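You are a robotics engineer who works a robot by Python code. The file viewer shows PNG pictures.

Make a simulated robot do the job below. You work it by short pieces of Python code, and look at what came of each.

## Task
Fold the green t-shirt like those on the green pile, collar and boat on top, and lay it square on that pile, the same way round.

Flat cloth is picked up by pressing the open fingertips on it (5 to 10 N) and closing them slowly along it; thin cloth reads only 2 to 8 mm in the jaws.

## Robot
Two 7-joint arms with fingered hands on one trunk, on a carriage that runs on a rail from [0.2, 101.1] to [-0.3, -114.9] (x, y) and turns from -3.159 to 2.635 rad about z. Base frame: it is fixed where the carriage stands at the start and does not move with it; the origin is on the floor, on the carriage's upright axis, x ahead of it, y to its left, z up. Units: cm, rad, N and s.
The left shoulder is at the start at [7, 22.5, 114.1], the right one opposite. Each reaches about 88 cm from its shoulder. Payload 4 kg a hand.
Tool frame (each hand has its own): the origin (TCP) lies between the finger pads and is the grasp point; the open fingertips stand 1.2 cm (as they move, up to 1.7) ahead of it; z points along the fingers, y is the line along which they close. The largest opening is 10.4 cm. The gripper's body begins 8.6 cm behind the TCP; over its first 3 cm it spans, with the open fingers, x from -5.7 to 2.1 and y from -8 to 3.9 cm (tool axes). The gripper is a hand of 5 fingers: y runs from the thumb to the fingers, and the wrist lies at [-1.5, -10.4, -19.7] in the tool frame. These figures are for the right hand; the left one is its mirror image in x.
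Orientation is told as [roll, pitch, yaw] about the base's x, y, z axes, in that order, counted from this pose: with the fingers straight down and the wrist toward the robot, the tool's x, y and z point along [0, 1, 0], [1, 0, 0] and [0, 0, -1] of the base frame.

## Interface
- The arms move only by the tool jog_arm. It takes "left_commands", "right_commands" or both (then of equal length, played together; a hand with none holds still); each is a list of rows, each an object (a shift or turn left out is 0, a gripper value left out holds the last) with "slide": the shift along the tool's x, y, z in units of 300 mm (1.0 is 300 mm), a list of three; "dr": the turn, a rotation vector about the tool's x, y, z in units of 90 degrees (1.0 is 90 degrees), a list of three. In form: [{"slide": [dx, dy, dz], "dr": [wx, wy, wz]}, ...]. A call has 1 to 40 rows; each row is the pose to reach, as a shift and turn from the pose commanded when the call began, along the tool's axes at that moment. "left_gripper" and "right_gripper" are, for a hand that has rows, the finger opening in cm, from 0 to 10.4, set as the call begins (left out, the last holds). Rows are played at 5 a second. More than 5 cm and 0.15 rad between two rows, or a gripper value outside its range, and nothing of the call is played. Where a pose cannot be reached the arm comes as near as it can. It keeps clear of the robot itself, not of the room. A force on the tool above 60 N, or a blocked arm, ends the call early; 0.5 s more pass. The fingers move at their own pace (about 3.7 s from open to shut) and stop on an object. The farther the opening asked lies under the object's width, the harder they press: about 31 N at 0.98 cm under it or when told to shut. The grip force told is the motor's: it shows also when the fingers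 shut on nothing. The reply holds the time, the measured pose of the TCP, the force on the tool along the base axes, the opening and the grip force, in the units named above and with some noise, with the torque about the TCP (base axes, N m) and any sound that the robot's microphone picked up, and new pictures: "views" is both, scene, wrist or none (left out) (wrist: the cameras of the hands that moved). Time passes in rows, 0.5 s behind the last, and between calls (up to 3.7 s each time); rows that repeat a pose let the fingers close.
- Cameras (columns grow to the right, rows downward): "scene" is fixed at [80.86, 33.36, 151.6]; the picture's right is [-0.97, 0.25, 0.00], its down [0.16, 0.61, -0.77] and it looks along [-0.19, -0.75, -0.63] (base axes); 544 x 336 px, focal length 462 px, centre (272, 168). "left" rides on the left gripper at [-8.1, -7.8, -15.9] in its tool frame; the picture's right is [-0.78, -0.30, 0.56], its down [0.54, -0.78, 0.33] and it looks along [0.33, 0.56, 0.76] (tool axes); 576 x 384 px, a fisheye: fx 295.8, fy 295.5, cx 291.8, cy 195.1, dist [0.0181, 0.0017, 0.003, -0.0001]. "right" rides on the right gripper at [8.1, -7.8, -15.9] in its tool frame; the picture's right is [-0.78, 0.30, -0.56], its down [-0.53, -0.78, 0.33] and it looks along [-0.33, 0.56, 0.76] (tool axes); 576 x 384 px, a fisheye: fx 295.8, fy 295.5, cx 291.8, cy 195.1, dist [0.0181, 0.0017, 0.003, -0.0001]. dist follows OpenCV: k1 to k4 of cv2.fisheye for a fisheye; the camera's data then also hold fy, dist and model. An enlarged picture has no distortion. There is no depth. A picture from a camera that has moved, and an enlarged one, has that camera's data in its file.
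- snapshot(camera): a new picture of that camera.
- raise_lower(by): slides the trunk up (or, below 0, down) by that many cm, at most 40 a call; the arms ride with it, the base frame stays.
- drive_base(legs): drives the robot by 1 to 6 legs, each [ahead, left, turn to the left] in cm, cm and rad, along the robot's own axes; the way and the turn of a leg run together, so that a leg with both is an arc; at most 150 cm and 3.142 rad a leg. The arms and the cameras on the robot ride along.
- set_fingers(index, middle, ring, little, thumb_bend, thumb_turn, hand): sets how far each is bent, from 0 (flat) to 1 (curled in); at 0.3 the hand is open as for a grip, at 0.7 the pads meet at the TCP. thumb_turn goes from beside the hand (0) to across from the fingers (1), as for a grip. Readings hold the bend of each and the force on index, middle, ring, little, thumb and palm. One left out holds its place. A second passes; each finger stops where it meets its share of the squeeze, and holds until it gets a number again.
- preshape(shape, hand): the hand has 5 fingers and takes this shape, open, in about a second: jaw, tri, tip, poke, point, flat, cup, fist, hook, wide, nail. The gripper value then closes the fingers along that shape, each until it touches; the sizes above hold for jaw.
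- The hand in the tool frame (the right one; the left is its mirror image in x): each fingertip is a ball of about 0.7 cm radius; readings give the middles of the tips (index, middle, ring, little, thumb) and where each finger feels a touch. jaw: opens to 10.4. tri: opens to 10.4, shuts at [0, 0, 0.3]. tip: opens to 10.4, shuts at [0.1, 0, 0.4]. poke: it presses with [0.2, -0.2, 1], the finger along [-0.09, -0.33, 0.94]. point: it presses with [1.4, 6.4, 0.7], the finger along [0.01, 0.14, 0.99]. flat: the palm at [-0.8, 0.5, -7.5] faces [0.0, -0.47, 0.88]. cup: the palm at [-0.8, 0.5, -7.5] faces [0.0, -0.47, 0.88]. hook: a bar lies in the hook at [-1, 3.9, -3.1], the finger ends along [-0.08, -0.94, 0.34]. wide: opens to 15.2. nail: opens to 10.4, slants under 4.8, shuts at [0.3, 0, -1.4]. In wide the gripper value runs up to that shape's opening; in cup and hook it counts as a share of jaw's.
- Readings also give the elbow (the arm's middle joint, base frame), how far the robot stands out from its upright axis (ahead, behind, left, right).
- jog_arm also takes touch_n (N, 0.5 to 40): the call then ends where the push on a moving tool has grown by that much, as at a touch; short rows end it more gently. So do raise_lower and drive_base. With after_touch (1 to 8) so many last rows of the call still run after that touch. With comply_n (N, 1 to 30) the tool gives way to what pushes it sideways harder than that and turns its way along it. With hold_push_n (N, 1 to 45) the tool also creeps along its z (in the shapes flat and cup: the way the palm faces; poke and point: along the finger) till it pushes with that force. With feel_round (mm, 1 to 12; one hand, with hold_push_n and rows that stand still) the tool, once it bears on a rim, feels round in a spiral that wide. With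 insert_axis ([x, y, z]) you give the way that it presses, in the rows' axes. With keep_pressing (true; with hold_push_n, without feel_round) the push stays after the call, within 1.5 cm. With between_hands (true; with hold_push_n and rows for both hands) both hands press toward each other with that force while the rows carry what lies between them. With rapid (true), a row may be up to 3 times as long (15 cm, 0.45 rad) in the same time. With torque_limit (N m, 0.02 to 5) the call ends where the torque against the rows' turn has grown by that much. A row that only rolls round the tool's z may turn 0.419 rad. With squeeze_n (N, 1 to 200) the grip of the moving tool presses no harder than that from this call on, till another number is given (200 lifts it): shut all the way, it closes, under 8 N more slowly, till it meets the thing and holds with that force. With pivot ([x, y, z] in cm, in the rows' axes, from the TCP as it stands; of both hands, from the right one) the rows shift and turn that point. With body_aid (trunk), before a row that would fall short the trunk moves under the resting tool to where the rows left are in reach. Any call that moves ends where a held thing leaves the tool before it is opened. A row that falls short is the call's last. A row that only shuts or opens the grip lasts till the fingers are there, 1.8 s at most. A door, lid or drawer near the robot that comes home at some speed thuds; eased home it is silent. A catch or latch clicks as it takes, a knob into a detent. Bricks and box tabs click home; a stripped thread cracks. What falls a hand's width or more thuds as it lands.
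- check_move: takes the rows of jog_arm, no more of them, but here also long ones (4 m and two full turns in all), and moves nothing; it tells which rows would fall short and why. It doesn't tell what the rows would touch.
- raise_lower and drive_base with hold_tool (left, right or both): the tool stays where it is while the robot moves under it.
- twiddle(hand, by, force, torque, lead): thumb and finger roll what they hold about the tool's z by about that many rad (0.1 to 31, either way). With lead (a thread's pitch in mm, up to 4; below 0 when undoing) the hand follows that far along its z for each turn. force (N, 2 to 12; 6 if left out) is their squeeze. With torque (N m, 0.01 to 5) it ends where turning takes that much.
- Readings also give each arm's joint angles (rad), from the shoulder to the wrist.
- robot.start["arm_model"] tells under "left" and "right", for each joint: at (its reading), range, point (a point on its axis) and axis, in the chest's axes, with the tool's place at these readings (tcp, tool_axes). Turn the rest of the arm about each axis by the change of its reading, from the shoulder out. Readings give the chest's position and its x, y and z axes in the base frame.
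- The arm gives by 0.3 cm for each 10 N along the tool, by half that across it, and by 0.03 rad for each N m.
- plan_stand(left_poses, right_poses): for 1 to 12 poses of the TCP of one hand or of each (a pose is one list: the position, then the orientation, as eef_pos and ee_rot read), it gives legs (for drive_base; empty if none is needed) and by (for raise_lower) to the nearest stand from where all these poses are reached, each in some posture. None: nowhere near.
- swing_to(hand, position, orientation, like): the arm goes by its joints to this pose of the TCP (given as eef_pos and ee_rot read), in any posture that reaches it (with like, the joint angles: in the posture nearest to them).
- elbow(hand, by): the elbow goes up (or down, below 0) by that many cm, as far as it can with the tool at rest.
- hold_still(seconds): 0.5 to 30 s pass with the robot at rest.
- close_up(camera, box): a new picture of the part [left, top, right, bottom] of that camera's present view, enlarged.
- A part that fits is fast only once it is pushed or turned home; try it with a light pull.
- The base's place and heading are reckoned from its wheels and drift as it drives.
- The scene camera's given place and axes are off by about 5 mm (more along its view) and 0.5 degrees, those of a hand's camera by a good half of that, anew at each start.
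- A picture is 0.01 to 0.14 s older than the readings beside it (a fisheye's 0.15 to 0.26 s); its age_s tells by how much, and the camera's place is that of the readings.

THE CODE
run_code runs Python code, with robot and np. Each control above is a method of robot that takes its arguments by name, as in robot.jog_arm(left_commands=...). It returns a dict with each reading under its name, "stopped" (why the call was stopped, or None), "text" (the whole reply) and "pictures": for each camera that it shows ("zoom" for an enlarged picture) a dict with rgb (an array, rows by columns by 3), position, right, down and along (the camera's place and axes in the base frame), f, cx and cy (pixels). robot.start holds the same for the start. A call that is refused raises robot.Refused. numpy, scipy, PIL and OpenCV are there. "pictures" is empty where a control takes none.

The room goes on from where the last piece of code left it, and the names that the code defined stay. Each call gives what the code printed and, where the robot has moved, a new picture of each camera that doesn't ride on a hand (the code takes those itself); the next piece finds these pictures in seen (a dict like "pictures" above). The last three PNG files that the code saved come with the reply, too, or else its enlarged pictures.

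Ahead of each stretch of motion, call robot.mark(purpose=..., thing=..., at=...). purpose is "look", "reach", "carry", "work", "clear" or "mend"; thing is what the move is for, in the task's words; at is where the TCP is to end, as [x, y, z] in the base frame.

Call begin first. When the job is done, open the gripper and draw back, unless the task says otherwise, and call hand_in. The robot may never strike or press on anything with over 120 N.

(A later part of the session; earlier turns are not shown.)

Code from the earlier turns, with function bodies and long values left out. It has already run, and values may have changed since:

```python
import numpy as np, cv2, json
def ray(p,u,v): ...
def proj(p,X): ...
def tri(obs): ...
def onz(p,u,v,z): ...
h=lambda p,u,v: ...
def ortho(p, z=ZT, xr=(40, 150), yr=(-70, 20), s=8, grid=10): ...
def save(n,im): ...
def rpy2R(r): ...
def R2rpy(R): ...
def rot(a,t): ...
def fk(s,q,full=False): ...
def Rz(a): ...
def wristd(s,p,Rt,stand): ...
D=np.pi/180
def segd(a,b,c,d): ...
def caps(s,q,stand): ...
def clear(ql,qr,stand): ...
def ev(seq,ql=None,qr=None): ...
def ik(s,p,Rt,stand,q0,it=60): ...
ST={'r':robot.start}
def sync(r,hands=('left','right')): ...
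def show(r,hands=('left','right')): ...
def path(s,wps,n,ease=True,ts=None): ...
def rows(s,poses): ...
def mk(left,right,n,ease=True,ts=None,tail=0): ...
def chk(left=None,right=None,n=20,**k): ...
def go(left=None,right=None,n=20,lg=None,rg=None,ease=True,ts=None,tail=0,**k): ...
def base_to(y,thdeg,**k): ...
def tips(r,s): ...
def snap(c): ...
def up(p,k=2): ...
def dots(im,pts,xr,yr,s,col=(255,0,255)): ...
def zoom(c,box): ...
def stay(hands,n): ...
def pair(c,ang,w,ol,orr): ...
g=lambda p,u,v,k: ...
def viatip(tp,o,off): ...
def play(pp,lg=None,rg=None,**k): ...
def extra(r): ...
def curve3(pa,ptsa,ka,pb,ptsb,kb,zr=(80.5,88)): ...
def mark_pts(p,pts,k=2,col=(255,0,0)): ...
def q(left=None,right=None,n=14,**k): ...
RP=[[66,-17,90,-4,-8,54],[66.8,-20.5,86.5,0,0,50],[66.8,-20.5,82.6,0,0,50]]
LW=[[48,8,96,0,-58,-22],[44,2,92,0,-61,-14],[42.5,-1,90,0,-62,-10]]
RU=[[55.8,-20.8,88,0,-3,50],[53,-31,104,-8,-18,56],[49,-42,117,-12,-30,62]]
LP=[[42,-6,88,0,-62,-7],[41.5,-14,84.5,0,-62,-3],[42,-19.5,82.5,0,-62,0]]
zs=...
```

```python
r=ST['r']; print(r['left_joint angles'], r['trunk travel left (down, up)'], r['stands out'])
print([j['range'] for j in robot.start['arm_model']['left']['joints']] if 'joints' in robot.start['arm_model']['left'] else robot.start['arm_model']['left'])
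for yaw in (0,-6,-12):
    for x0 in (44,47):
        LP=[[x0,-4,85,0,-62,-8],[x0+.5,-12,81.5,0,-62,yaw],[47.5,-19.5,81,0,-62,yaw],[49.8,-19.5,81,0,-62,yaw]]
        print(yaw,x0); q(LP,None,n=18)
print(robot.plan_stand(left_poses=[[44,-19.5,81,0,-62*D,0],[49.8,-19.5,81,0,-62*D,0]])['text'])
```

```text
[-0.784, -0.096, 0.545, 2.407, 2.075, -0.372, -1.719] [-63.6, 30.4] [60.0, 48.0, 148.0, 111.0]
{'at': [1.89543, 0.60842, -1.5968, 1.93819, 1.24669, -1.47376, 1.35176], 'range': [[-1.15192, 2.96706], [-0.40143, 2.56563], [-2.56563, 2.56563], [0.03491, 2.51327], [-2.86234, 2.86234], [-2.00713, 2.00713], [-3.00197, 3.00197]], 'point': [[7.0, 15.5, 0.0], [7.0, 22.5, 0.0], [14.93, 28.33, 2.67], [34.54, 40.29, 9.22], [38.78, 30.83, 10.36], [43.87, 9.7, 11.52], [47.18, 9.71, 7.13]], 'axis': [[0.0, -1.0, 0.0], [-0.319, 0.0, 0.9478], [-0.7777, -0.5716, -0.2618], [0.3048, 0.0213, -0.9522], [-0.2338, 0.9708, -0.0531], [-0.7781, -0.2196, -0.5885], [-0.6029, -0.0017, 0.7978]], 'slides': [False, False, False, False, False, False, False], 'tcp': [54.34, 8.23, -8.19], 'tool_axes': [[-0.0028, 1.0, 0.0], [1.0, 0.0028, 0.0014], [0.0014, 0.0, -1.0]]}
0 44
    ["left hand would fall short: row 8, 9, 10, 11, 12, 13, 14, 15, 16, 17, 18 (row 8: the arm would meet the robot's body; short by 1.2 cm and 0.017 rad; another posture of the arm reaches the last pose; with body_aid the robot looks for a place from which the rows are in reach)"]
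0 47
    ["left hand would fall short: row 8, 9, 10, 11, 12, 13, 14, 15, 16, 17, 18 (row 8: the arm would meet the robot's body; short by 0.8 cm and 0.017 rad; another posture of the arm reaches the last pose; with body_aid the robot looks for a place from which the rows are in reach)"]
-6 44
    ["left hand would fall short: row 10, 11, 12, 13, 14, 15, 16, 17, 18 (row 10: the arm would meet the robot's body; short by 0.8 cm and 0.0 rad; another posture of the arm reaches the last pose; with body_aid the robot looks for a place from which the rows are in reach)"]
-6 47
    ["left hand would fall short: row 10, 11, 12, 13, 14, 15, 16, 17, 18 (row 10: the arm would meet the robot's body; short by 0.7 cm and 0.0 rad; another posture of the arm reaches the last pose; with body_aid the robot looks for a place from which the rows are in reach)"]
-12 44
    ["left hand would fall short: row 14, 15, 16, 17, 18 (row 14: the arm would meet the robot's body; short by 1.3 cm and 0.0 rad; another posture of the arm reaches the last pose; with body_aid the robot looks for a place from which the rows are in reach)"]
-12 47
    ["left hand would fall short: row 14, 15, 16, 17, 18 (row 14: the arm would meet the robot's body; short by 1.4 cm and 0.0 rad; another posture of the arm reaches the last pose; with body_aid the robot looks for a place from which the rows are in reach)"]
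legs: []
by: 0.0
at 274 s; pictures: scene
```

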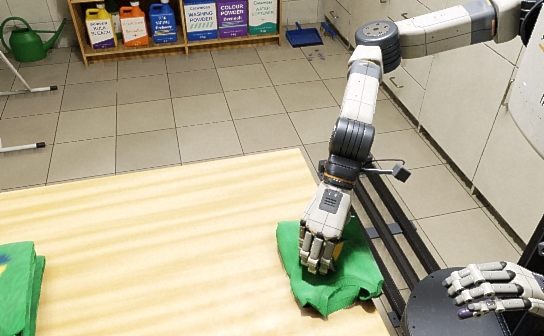

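```python
def selfmotion(s,w,st,q0,steps=14,d=0.15):
    R_=rpy2R(np.array(w[3:])*D); st=(st[0],st[1]*D,st[2]); qq,e,a=ik(s,w[:3],R_,st,q0); out=[]
    for sg in(-1,1):
        q_=qq.copy();prev=None
        for i in range(steps):
            a_,Ra,pts,axs=fk(s,q_,True);J=np.vstack([np.cross(axs,a_-pts).T/20,axs.T]);n=np.linalg.svd(J)[2][-1]
            if prev is None: n=n*sg*np.sign(n[2] if abs(n[2])>1e-3 else 1)
            elif n@prev<0:n=-n
            prev=n
            el=Rz(st[1])@pts[3]+[0,st[0],st[2]]
            out.append((sg*i,q_.round(2),el.round(1)))
            q_,e,a=ik(s,w[:3],R_,st,q_+n*d*2)
            if e>0.3:break
    for o_ in sorted(out,key=lambda t:t[0]):print(o_)
ql=np.array(ST['r']['left_joint angles'])
print('now');selfmotion('left',[42.5,-1,90,0,-62,-10],(-25.8,-13.9,114.1),ql,8)
print('clamp');selfmotion('left',[49.8,-19.5,81,0,-62,0],(-25.8,-13.9,114.1),ql,10)
```

```text
now
(-7, array([-0.9 ,  0.11,  0.44,  2.41,  2.84, -0.2 , -2.43]), array([-11.2,   4.9,  91.8]))
(-6, array([-0.9 ,  0.11,  0.44,  2.41,  2.84, -0.2 , -2.43]), array([-11.2,   4.9,  91.8]))
(-5, array([-0.9 ,  0.11,  0.44,  2.41,  2.84, -0.2 , -2.43]), array([-11.2,   4.9,  91.8]))
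(-4, array([-0.9 ,  0.11,  0.44,  2.41,  2.84, -0.2 , -2.43]), array([-11.2,   4.9,  91.8]))
(-3, array([-0.89,  0.08,  0.45,  2.41,  2.7 , -0.21, -2.29]), array([-11.3,   4. ,  91.4]))
(-2, array([-0.87,  0.04,  0.47,  2.41,  2.48, -0.24, -2.08]), array([-11.2,   2.5,  90.7]))
(-1, array([-0.83, -0.02,  0.5 ,  2.41,  2.27, -0.29, -1.89]), array([-11. ,   0.4,  90. ]))
(0, array([-0.79, -0.1 ,  0.55,  2.41,  2.08, -0.37, -1.72]), array([-10.5,  -2.5,  88.9]))
(0, array([-0.79, -0.1 ,  0.55,  2.41,  2.08, -0.37, -1.72]), array([-10.5,  -2.5,  88.9]))
(1, array([-0.71, -0.21,  0.62,  2.41,  1.91, -0.5 , -1.58]), array([-9.3, -6.4, 87.7]))
(2, array([-0.61, -0.33,  0.72,  2.41,  1.79, -0.66, -1.5 ]), array([ -7.1, -11. ,  86.6]))
(3, array([-0.57, -0.38,  0.77,  2.41,  1.75, -0.72, -1.48]), array([ -6. , -12.8,  86.2]))
(4, array([-0.57, -0.38,  0.76,  2.41,  1.76, -0.72, -1.48]), array([ -6.1, -12.7,  86.3]))
(5, array([-0.57, -0.38,  0.77,  2.41,  1.76, -0.72, -1.48]), array([ -6.1, -12.7,  86.3]))
(6, array([-0.57, -0.38,  0.77,  2.41,  1.76, -0.72, -1.48]), array([ -6.1, -12.7,  86.3]))
(7, array([-0.57, -0.38,  0.77,  2.41,  1.76, -0.72, -1.48]), array([ -6.1, -12.7,  86.3]))
clamp
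(0, array([-0.51, -0.38,  0.05,  2.05,  2.68, -0.22, -2.98]), array([ -4. , -14.6,  85.5]))
(0, array([-0.51, -0.38,  0.05,  2.05,  2.68, -0.22, -2.98]), array([ -4. , -14.6,  85.5]))
at 274 s; pictures: none, as the robot has not moved
```

```python
qb=np.array([-0.6,0.5,0.2,2.2,-0.3,0.5,0.6])
print('pre');selfmotion('left',[42,-19.5,82,0,-62,0],(-25.8,-13.9,114.1),qb,8)
print('clamp');selfmotion('left',[49.8,-19.5,81,0,-62,0],(-25.8,-13.9,114.1),qb,8)
print('far');selfmotion('left',[105,-23,90,0,-62,0],(-25.8,-65,98),np.array([1.5,1.4,-1.4,0.9,0,0.4,0]),8)
```

```text
pre
(-7, array([-0.51,  0.33, -0.6 ,  2.14,  1.31,  0.94, -1.42]), array([ 0.4,  7.5, 85. ]))
(-6, array([-0.6 ,  0.19, -0.48,  2.14,  1.18,  0.78, -1.35]), array([-3.4,  4. , 85.4]))
(-5, array([-0.66,  0.06, -0.39,  2.14,  1.02,  0.64, -1.24]), array([-6.4,  0.3, 86.2]))
(-4, array([-0.7 , -0.06, -0.31,  2.14,  0.84,  0.53, -1.09]), array([-8.3, -3.2, 87. ]))
(-3, array([-0.73, -0.16, -0.25,  2.14,  0.63,  0.46, -0.92]), array([-9.6, -6.2, 87.9]))
(-2, array([-0.75, -0.24, -0.2 ,  2.14,  0.42,  0.41, -0.74]), array([-10.3,  -8.8,  88.7]))
(-1, array([-0.77, -0.31, -0.16,  2.14,  0.21,  0.39, -0.55]), array([-10.7, -11.1,  89.5]))
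(0, array([-0.78, -0.38, -0.12,  2.14, -0.  ,  0.38, -0.36]), array([-10.9, -13.2,  90.3]))
(0, array([-0.78, -0.38, -0.12,  2.14, -0.  ,  0.38, -0.36]), array([-10.9, -13.2,  90.3]))
(1, array([-0.78, -0.38, -0.12,  2.14, -0.01,  0.38, -0.35]), array([-10.9, -13.2,  90.3]))
(2, array([-0.78, -0.38, -0.12,  2.14, -0.01,  0.38, -0.35]), array([-10.9, -13.2,  90.3]))
(3, array([-0.78, -0.38, -0.12,  2.14, -0.01,  0.38, -0.35]), array([-10.9, -13.2,  90.3]))
(4, array([-0.78, -0.38, -0.12,  2.14, -0.01,  0.38, -0.35]), array([-10.9, -13.2,  90.3]))
(5, array([-0.78, -0.38, -0.12,  2.14, -0.01,  0.38, -0.35]), array([-10.9, -13.2,  90.3]))
(6, array([-0.78, -0.38, -0.12,  2.14, -0.01,  0.38, -0.35]), array([-10.9, -13.2,  90.3]))
(7, array([-0.78, -0.38, -0.12,  2.14, -0.01,  0.38, -0.35]), array([-10.9, -13.2,  90.3]))
clamp
(-7, array([-0.37,  0.22, -0.44,  2.02,  1.39,  0.74, -1.43]), array([ 3.6,  3.4, 82.4]))
(-6, array([-0.43,  0.08, -0.33,  2.02,  1.25,  0.58, -1.36]), array([ 0.6, -0.6, 82.5]))
(-5, array([-0.47, -0.05, -0.23,  2.02,  1.07,  0.46, -1.25]), array([-1.5, -4.3, 82.9]))
(-4, array([-0.49, -0.15, -0.17,  2.02,  0.87,  0.37, -1.1 ]), array([-2.7, -7.4, 83.5]))
(-3, array([-0.5 , -0.22, -0.11,  2.02,  0.66,  0.31, -0.92]), array([-3.3, -9.7, 84.1]))
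(-2, array([-0.51, -0.28, -0.07,  2.02,  0.44,  0.28, -0.73]), array([ -3.7, -11.6,  84.6]))
(-1, array([-0.51, -0.33, -0.04,  2.02,  0.22,  0.26, -0.54]), array([ -4. , -13.2,  85.1]))
(0, array([-0.51, -0.38, -0.01,  2.02,  0.  ,  0.25, -0.34]), array([ -4.1, -14.7,  85.6]))
(0, array([-0.51, -0.38, -0.01,  2.02,  0.  ,  0.25, -0.34]), array([ -4.1, -14.7,  85.6]))
(1, array([-0.51, -0.38, -0.01,  2.02, -0.  ,  0.25, -0.34]), array([ -4.1, -14.7,  85.6]))
(2, array([-0.51, -0.38, -0.01,  2.02, -0.  ,  0.25, -0.34]), array([ -4.1, -14.7,  85.6]))
(3, array([-0.51, -0.38, -0.01,  2.02, -0.  ,  0.25, -0.34]), array([ -4.1, -14.7,  85.6]))
(4, array([-0.51, -0.38, -0.01,  2.02, -0.  ,  0.25, -0.34]), array([ -4.1, -14.7,  85.6]))
(5, array([-0.51, -0.38, -0.01,  2.02, -0.  ,  0.25, -0.34]), array([ -4.1, -14.7,  85.6]))
(6, array([-0.51, -0.38, -0.01,  2.02, -0.  ,  0.25, -0.34]), array([ -4.1, -14.7,  85.6]))
(7, array([-0.51, -0.38, -0.01,  2.02, -0.  ,  0.25, -0.34]), array([ -4.1, -14.7,  85.6]))
far
(-7, array([ 2.39,  1.66, -2.55,  1.  ,  2.61,  0.6 , -1.  ]), array([54. , -8.1, 95.4]))
(-6, array([ 2.2 ,  1.64, -2.41,  1.  ,  2.62,  0.61, -0.96]), array([54.1, -8.2, 96.1]))
(-5, array([ 1.97,  1.63, -2.22,  1.  ,  2.63,  0.62, -0.93]), array([54.2, -8.3, 96.7]))
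(-4, array([ 1.75,  1.62, -2.02,  1.  ,  2.64,  0.63, -0.91]), array([54.3, -8.4, 97.2]))
(-3, array([ 1.53,  1.62, -1.82,  1.  ,  2.65,  0.63, -0.89]), array([54.3, -8.5, 97.5]))
(-2, array([ 1.3 ,  1.62, -1.62,  1.  ,  2.65,  0.64, -0.87]), array([54.4, -8.6, 97.8]))
(-1, array([ 1.08,  1.62, -1.42,  1.  ,  2.66,  0.64, -0.85]), array([54.4, -8.7, 98.1]))
(0, array([ 0.86,  1.62, -1.22,  1.  ,  2.67,  0.65, -0.84]), array([54.5, -8.8, 98.4]))
(0, array([ 0.86,  1.62, -1.22,  1.  ,  2.67,  0.65, -0.84]), array([54.5, -8.8, 98.4]))
(1, array([ 0.64,  1.63, -1.02,  1.  ,  2.67,  0.66, -0.82]), array([54.5, -8.9, 98.8]))
(2, array([ 0.41,  1.64, -0.83,  1.  ,  2.69,  0.66, -0.79]), array([54.6, -9.1, 99.3]))
(3, array([ 0.18,  1.66, -0.64,  1.  ,  2.7 ,  0.68, -0.75]), array([ 54.7,  -9.4, 100. ]))
(4, array([-0.06,  1.69, -0.49,  1.  ,  2.73,  0.7 , -0.68]), array([ 54.9, -10.1, 101.2]))
(5, array([-0.28,  1.77, -0.43,  1.  ,  2.79,  0.73, -0.56]), array([ 55.1, -11.5, 103.1]))
(6, array([-0.4 ,  1.83, -0.43,  1.  ,  2.84,  0.75, -0.46]), array([ 55.4, -12.9, 104.4]))
(7, array([-0.4 ,  1.83, -0.43,  1.  ,  2.84,  0.75, -0.46]), array([ 55.4, -12.9, 104.4]))
at 274 s; pictures: none, as the robot has not moved
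```

```python
def fkb(s,q_,st):
    a,Ra,pts,axs=fk(s,q_,True);Rb=Rz(st[1]*D);return Rb@a+[0,st[0],st[2]],Rb@Ra,pts@Rb.T+[0,st[0],st[2]]
st=(-25.8,-13.9,114.1)
PG=[41.5,-19.5,82.0,0,-62,0]
qt,e,a=ik('left',PG[:3],rpy2R(np.array(PG[3:])*D),(st[0],st[1]*D,st[2]),[-0.55,0.28,-0.55,2.14,1.27,0.88,-1.4]);print(qt.round(2),e,a)
for u in np.linspace(0,1,7):
    p_,R_,pts=fkb('left',ql+(qt-ql)*u,st);print(p_.round(1),(np.array(R2rpy(R_))/D).round(0),'index',(p_+R_@[-.6,4.2,.3]).round(1),'el',pts[3].round(1))
if q(None,RU,n=16):
    robot.mark(purpose='clear',thing='green t-shirt',at=RU[-1][:3])
    r=go(right=RU,n=16)
    pl=snap('left');zs=zoom('scene',[250,190,410,336]);zl=zoom('left',[350,130,576,330])
    save('b.png',up(zl,2));save('c.png',up(zs,2))
```

```text
[-0.56  0.28 -0.57  2.15  1.25  0.89 -1.39] 0.0075787825345160036 0.0002529737593821349
[42.6 -1.1 90. ] [  1. -62. -11.] index [44.7 -2.1 93.5] el [-10.4  -2.3  88.9]
[44.9 -3.9 86.8] [ -4. -58.  -4.] index [47.3 -4.7 90.2] el [-9.  -0.8 87.9]
[46.3 -7.1 84.3] [ -6. -56.  -0.] index [48.8 -7.7 87.6] el [-7.5  0.7 87. ]
[ 46.6 -10.5  82.5] [ -5. -54.   1.] index [ 49.2 -11.1  85.7] el [-5.9  2.1 86.3]
[ 45.9 -13.8  81.5] [ -3. -55.   1.] index [ 48.5 -14.4  84.8] el [-4.4  3.6 85.8]
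[ 44.2 -16.9  81.4] [ -1. -58.   0.] index [ 46.7 -17.4  84.8] el [-2.9  5.  85.5]
[ 41.5 -19.5  82. ] [ -0. -62.   0.] index [ 43.7 -20.1  85.6] el [-1.3  6.5 85.3]
    ['every row is in reach']
t 277.5 stopped None base [-0.51, -25.94, -0.243] chest [-0.09, -25.82, 114.17]
  right [49.06, -42.1, 116.85] [-11.8 -30.   62.1] F [0.2, 0.4, -0.9] w 7.88 g 0.0 ff [0.1, 0.0, 0.0, 0.0, 0.0, 0.0] el [18.5, -78.8, 114.5]
  >> right joints allow a turn about the tool's z of: [2.793, -2.967]
at 278 s; pictures: scene, b.png, c.png
```

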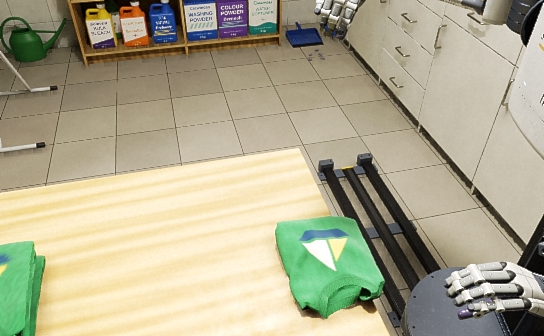

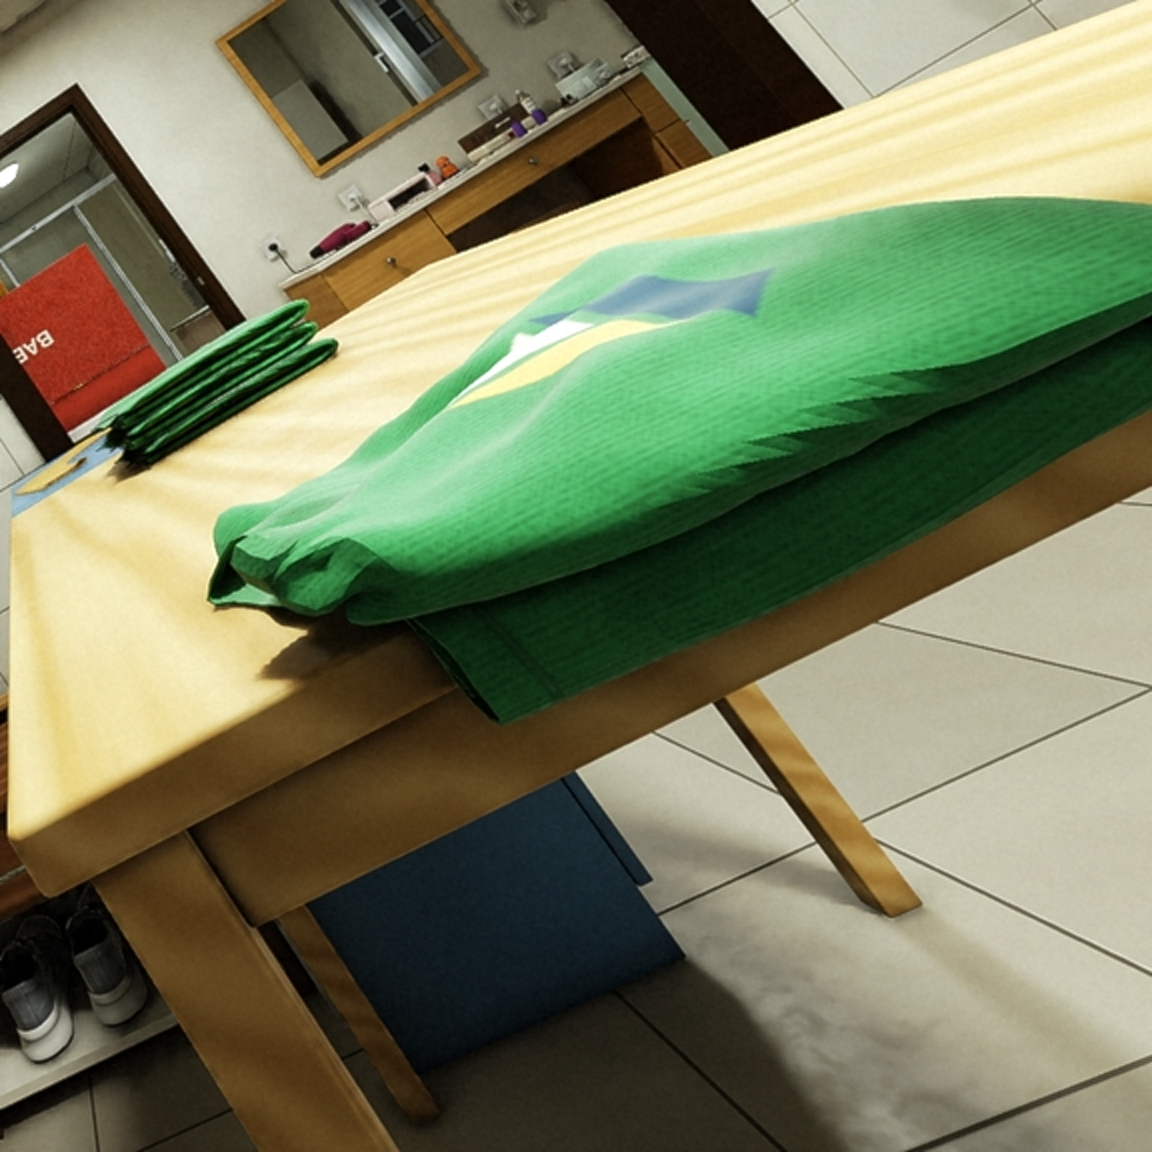

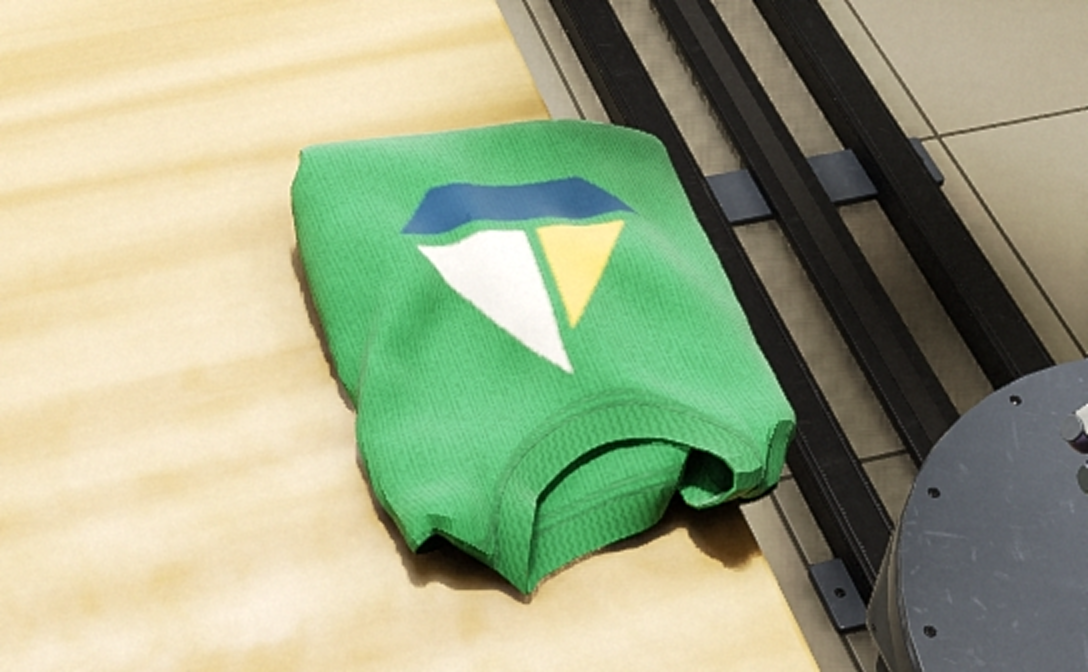

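```python
PG=[41,-17,87.0,0,-62,0]
qt,e,a=ik('left',PG[:3],rpy2R(np.array(PG[3:])*D),(st[0],st[1]*D,st[2]),[-0.55,0.4,-0.6,2.2,1.35,0.95,-1.4]);print(qt.round(2),e,a)
for u in np.linspace(0,1,7):
    p_,R_,pts=fkb('left',ql+(qt-ql)*u,st);print(p_.round(1),(np.array(R2rpy(R_))/D).round(0),'thumb',(p_+R_@[0,-4.2,.3]).round(1),'el',pts[3].round(1))
zl0=zl
robot.mark(purpose='reach',thing='green t-shirt, overhanging near edge',at=[49.8,-19.5,81.3])
r=robot.swing_to(hand='left',position=PG[:3],orientation=list(np.array(PG[3:])*D),like=[float(v) for v in qt]);sync(r,['left']);show(r,['left']);extra(r);print(r['left_joint angles'])
pl=snap('left');pr=snap('right');save('a.png',up(pl,2));save('b.png',up(pr,2))
```

```text
[-0.59  0.4  -0.57  2.34  1.4   0.92 -1.54] 0.0008850165427217105 9.425560998848249e-05
[42.6 -1.1 90. ] [  1. -62. -11.] thumb [40.9 -0.8 86.1] el [-10.4  -2.3  88.9]
[44.9 -4.2 88.5] [ -2. -60.  -6.] thumb [43.1 -4.  84.7] el [-8.9 -0.1 88. ]
[46.2 -7.4 87.5] [ -3. -59.  -4.] thumb [44.3 -7.3 83.7] el [-7.4  2.  87.3]
[ 46.4 -10.6  86.8] [ -3. -58.  -3.] thumb [ 44.4 -10.5  83.1] el [-5.7  4.1 86.8]
[ 45.5 -13.3  86.6] [ -2. -58.  -2.] thumb [ 43.6 -13.3  82.8] el [-4.   6.2 86.6]
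[ 43.7 -15.5  86.6] [ -0. -60.  -1.] thumb [ 41.8 -15.5  82.9] el [-2.3  8.2 86.5]
[ 41. -17.  87.] [ -0. -62.   0.] thumb [ 39.3 -17.   83.2] el [-0.5 10.2 86.8]
t 280.0 stopped None base [-0.51, -25.94, -0.243] chest [-0.09, -25.82, 114.12]
  left [41.03, -16.97, 86.97] [ -0.1 -61.9   0.2] F [-2.1, 2.1, -0.6] w 6.75 g 0.1 ff [0.0, 0.0, 0.1, 0.0, 0.1, 0.0] el [-1.2, 9.6, 86.7]
[-0.597, 0.38, -0.553, 2.339, 1.396, 0.897, -1.539]
at 280 s; pictures: scene, a.png, b.png
```

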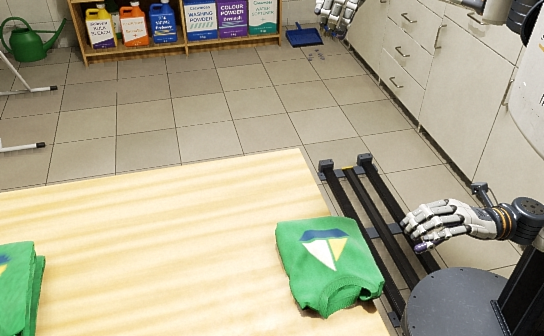

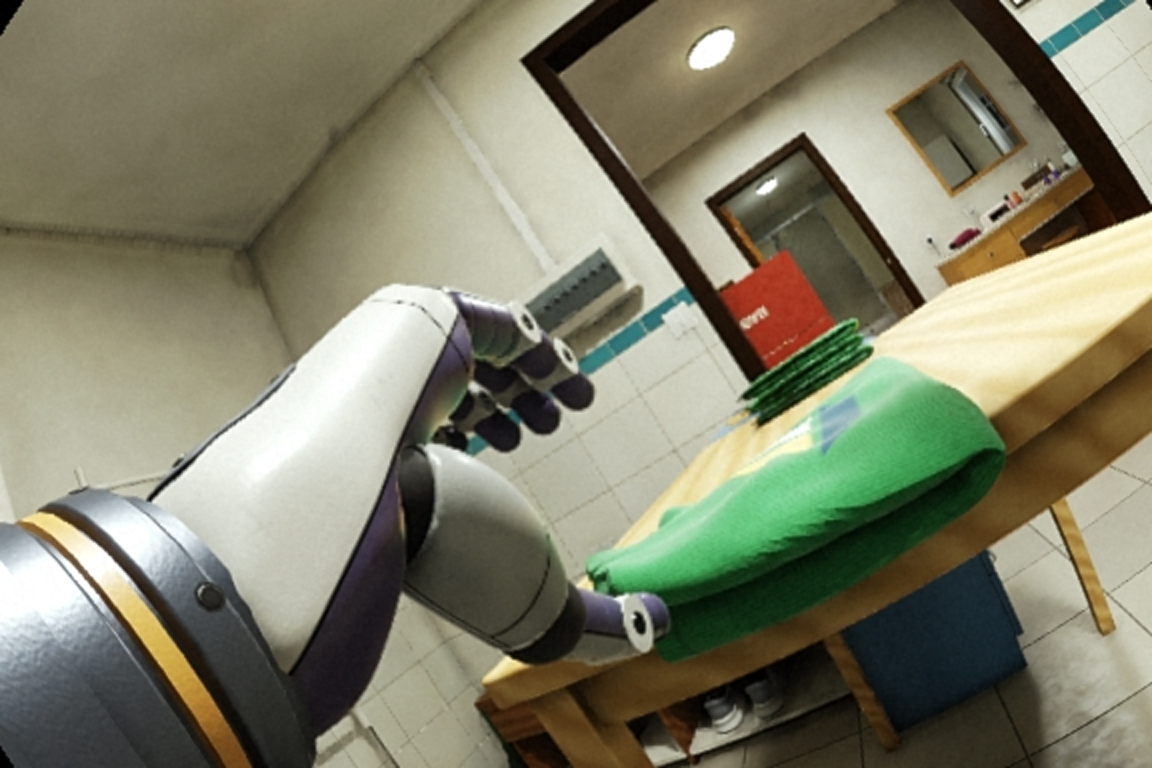

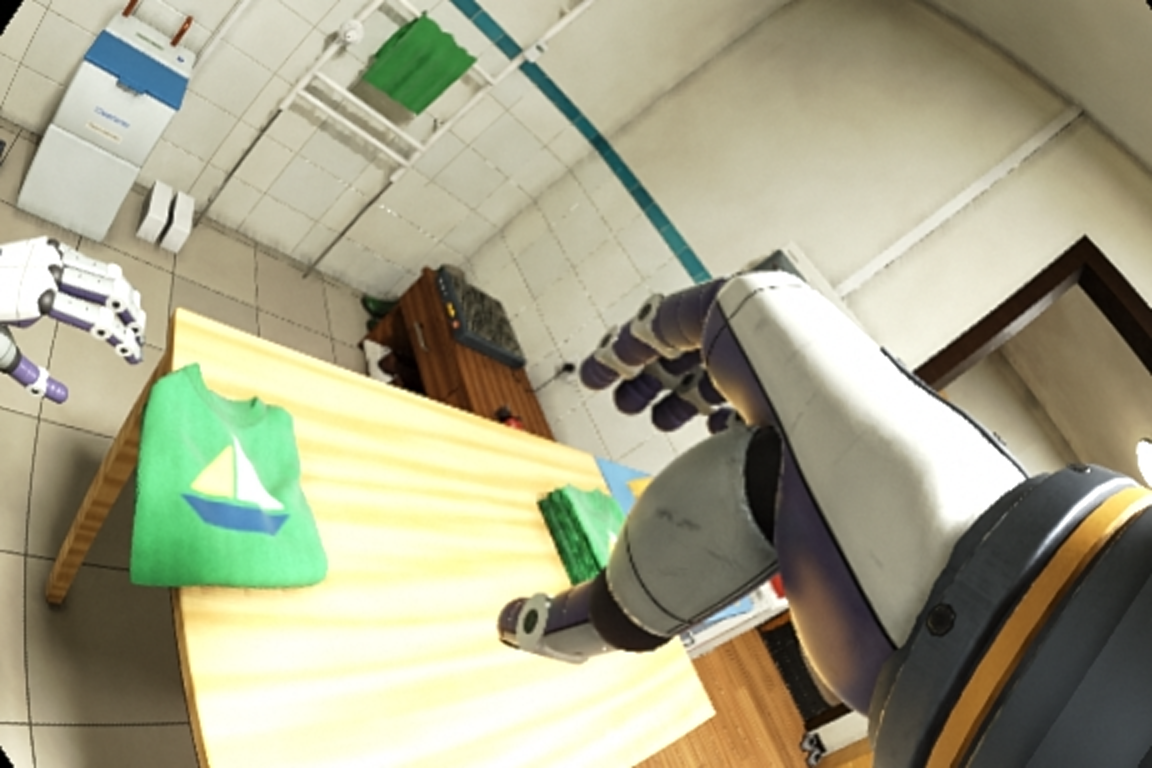

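```python
zl=zoom('left',[280,160,520,384]);save('a.png',up(zl,2))
print('hem corner',tri([g(pl,668,660,2),g(zl0,500,722,2)]))
print('fold near corner',tri([g(pl,1003,455,2),g(pr,133,582,2)]))
print('table corner',tri([g(pl,483,683,2),g(zl0,12,838,2)]),tri([g(pl,483,683,2),g(pr,177,308,2)]))
print('table under corner',tri([g(pl,502,707,2),g(zl0,48,897,2)]))
print('apron',tri([g(pl,604,727,2),g(zl0,252,925,2)]))
zr=zoom('right',[50,170,180,310]);zs=zoom('scene',[250,190,410,336])
save('b.png',np.hstack([ortho(zr,82.5,(42,70),(-36,-2),18,5),ortho(zs,82.5,(42,70),(-36,-2),18,5)]))
```

```text
hem corner (array([ 49.04, -12.03,  77.79]), [0.05, 0.05])
fold near corner (array([ 46.68, -29.76,  79.74]), [0.18, 0.18])
table corner (array([51.26,  1.07, 79.94]), [0.01, 0.01]) (array([50.8 ,  1.1 , 80.26]), [0.42, 0.42])
table under corner (array([51.54,  1.13, 77.86]), [0.03, 0.03])
apron (array([53.2 , -3.56, 73.59]), [0.03, 0.03])
at 280 s; pictures: a.png, b.png
```

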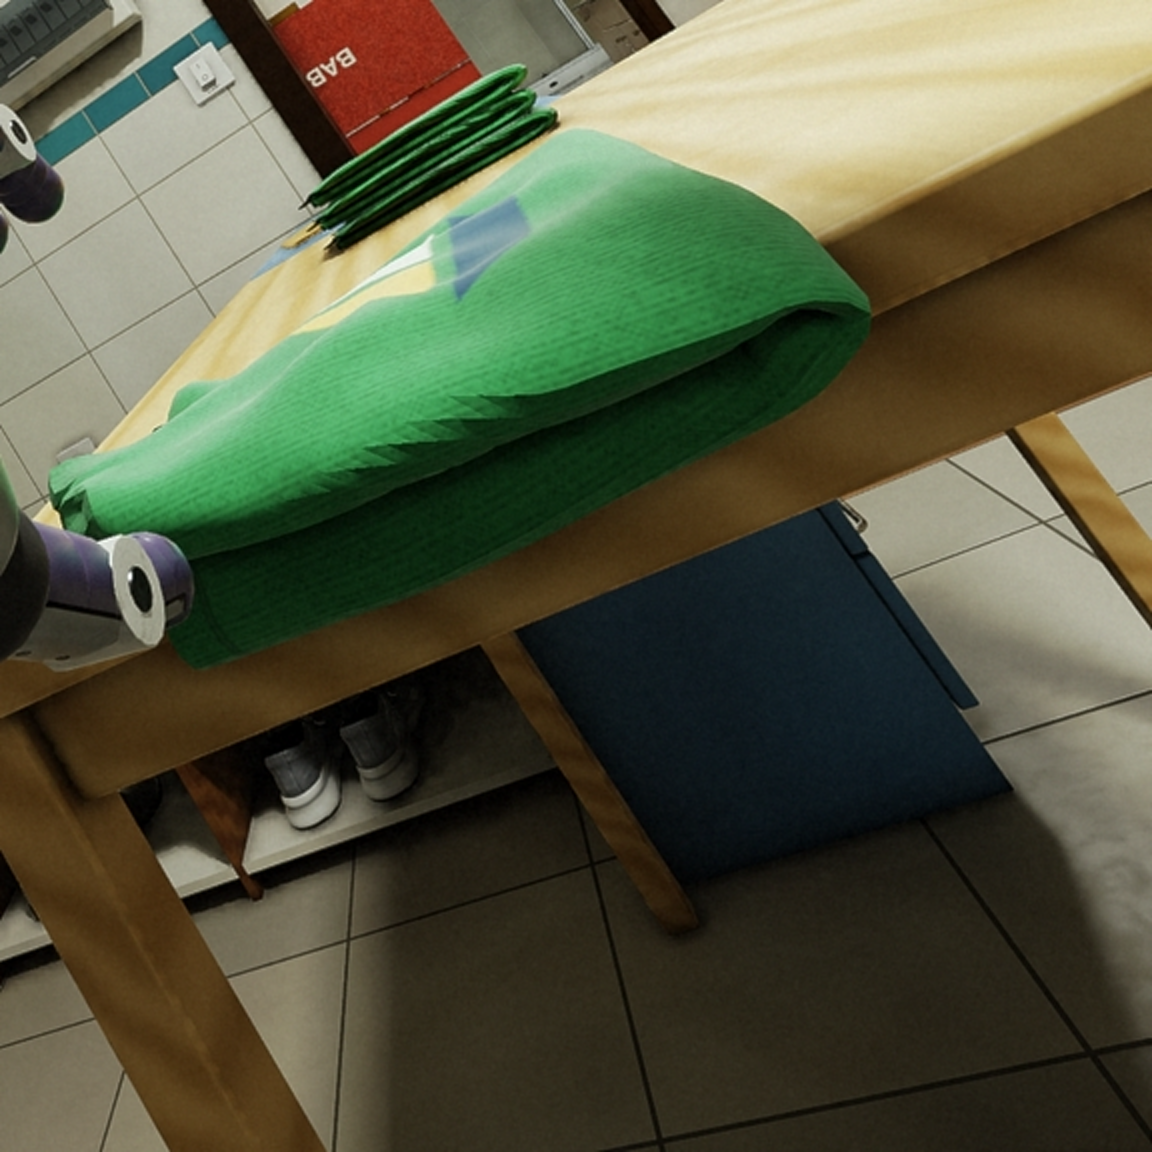

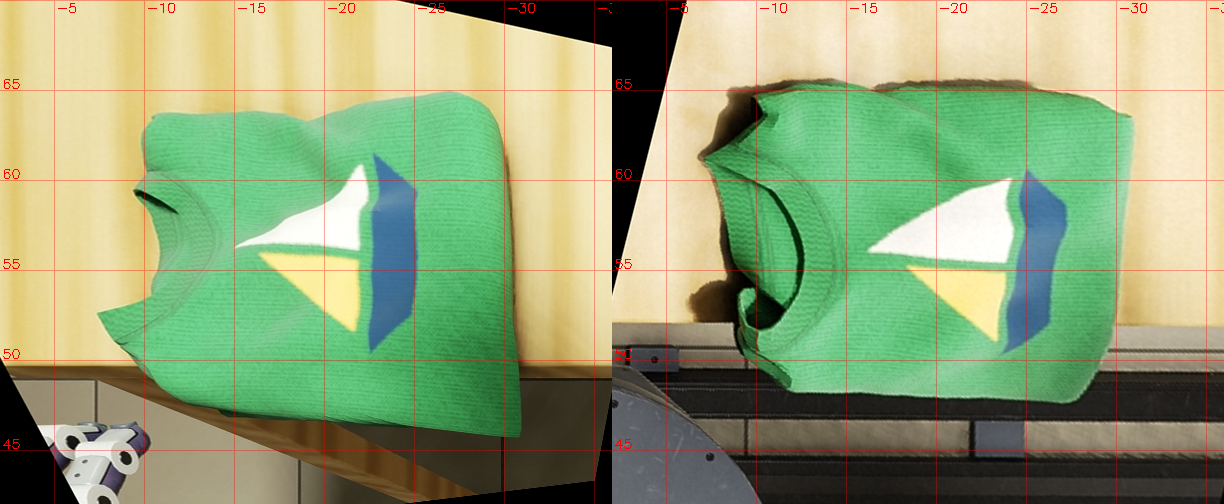

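```python
o=[0,-62,0]
A=[[43,-19,82.3]+o,[46.5,-19.8,80.7]+o,[52.2,-19.8,80.7]+o]
B=[[50.8,-19.8,82.6]+o]
if q(A+B+[[49.7,-19.8,81.2]+o],None,n=24):
    r=go(left=A,n=14,lg=10.4)
    print(tips(r,'left').round(1))
    r=go(left=B,n=9,lg=5,ease=False,touch_n=8)
    print(tips(r,'left').round(1))
    zl=zoom('left',[230,130,500,384]);zr=zoom('right',[30,170,170,310]);save('a.png',up(zl,2));save('b.png',up(zr,2))
```

```text
['every row is in reach']
t 283.2 stopped None base [-0.51, -25.94, -0.243] chest [-0.08, -25.81, 114.13]
  left [52.22, -19.81, 80.76] [ -0.2 -61.8   0.2] F [-2.9, 2.2, -0.6] w 9.87 g 0.1 ff [0.1, 0.0, 0.0, 0.0, 0.0, 0.1] el [7.2, 4.3, 81.9]
  >> left joints allow a turn about the tool's z of: [1.571, -1.047]
[[ 55.3 -20.3  85.8]
 [ 55.4 -18.7  85.8]
 [ 55.1 -17.   86. ]
 [ 53.2 -15.5  86.7]
 [ 49.5 -19.9  75.4]]
t 285.6 stopped None base [-0.51, -25.94, -0.243] chest [-0.09, -25.81, 114.13]
  left [50.74, -19.82, 82.64] [ -0.2 -61.8   0.2] F [-2.1, 2.3, -1.0] w 4.87 g 0.0 ff [0.0, 0.1, 0.0, 0.0, 0.0, 0.0] el [5.9, 4.5, 82.2]
  >> left joints allow a turn about the tool's z of: [1.571, -1.047]
[[ 52.7 -20.4  85.4]
 [ 52.6 -18.7  85.3]
 [ 52.4 -16.9  85.5]
 [ 51.3 -15.6  86.3]
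 [ 49.4 -19.7  79.6]]
at 286 s; pictures: scene, a.png, b.png
```

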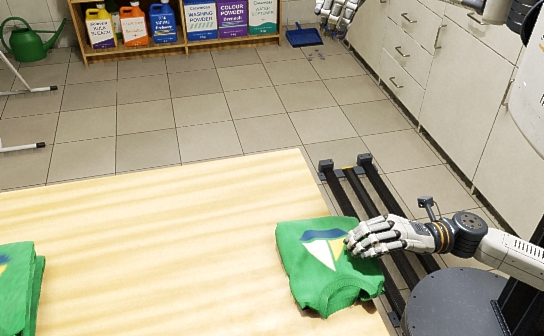

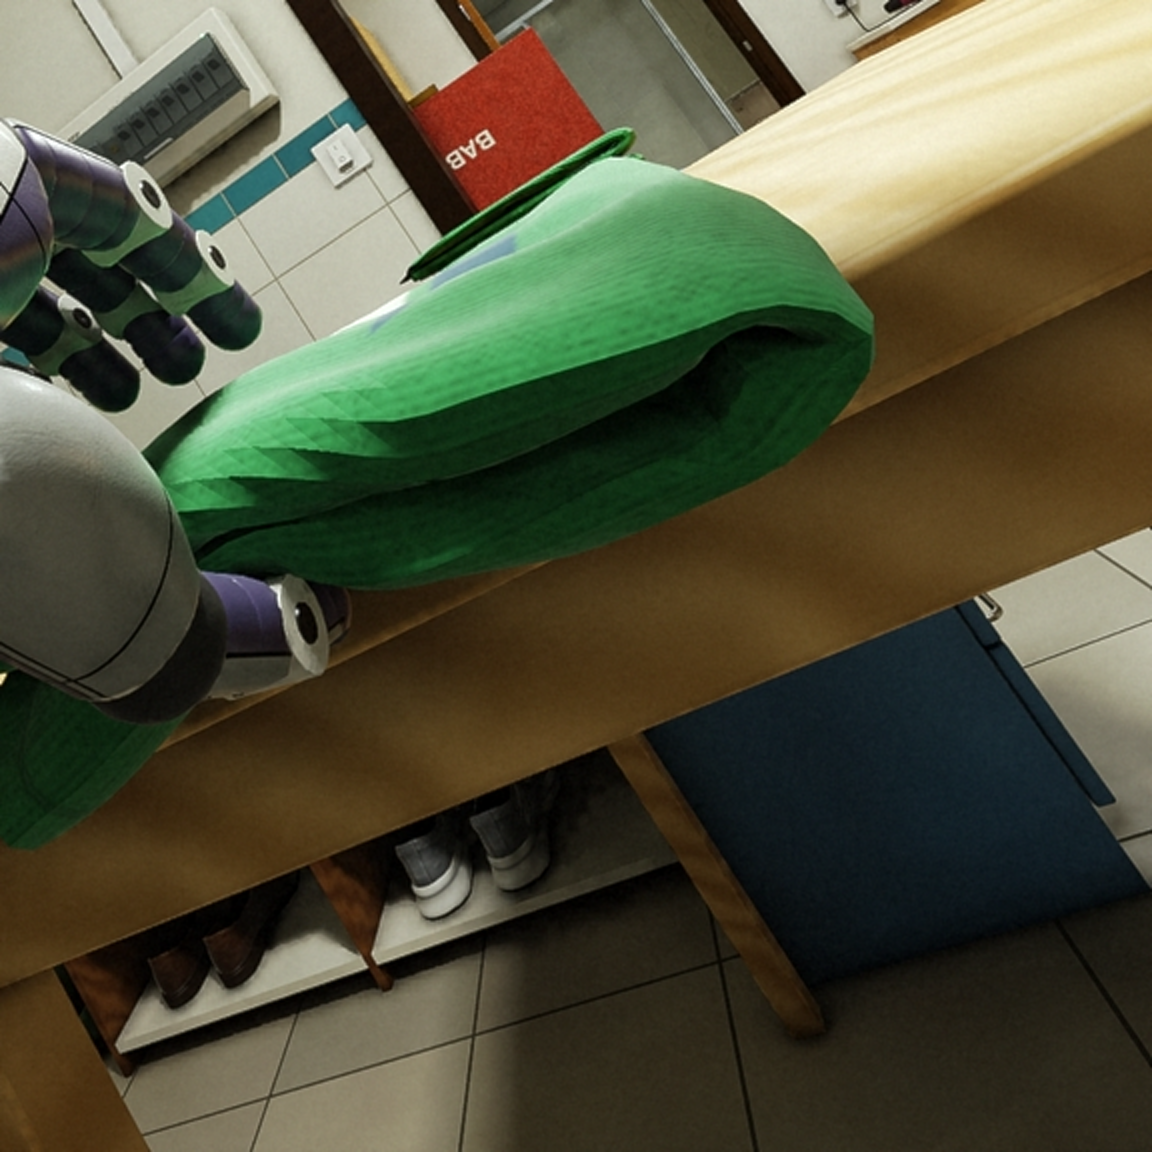

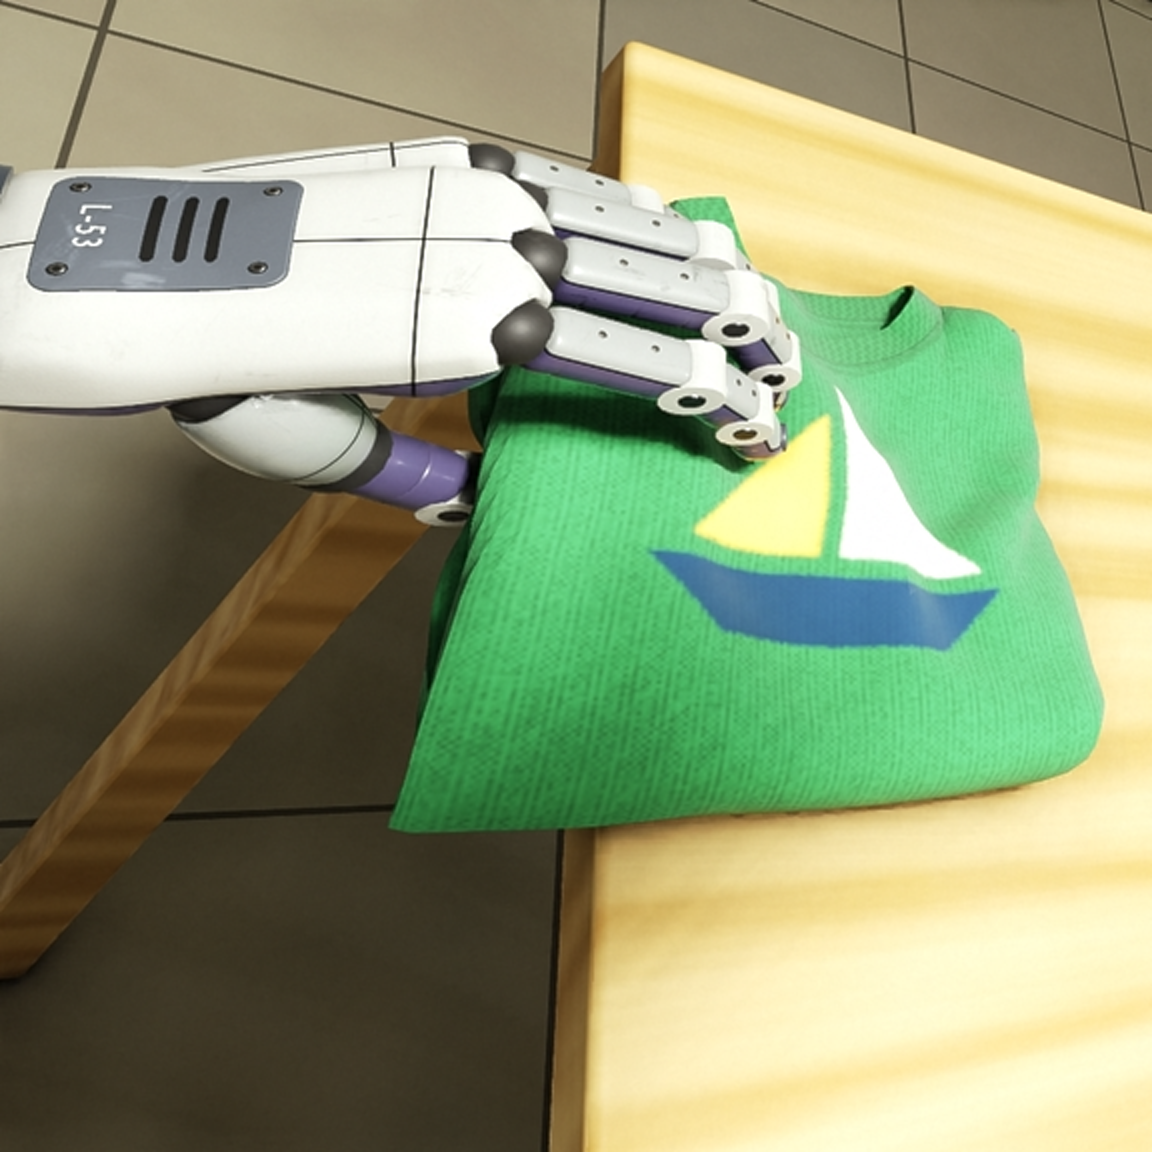

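```python
r=go(left=[[50.1,-19.8,81.9]+o],n=9,lg=0,ease=False,tail=4)
zl=zoom('left',[230,130,500,384]);zr=zoom('right',[30,170,170,310]);save('a.png',up(zl,2));save('b.png',up(zr,2))
```

```text
t 288.4 stopped None base [-0.51, -25.94, -0.243] chest [-0.09, -25.82, 114.13]
  left [50.09, -19.85, 81.98] [ -0.1 -61.9   0.1] F [-1.9, 2.1, 0.5] w 0.0 g 31.0 ff [0.1, 0.0, 0.0, 0.0, 0.0, 0.0] el [5.5, 4.7, 82.4]
  >> left_mean force: [-1.95, 2.06, 0.32]
  >> right_mean force: [-0.03, 0.62, -0.29]
  >> left joints allow a turn about the tool's z of: [1.571, -1.047]
at 289 s; pictures: scene, a.png, b.png
```

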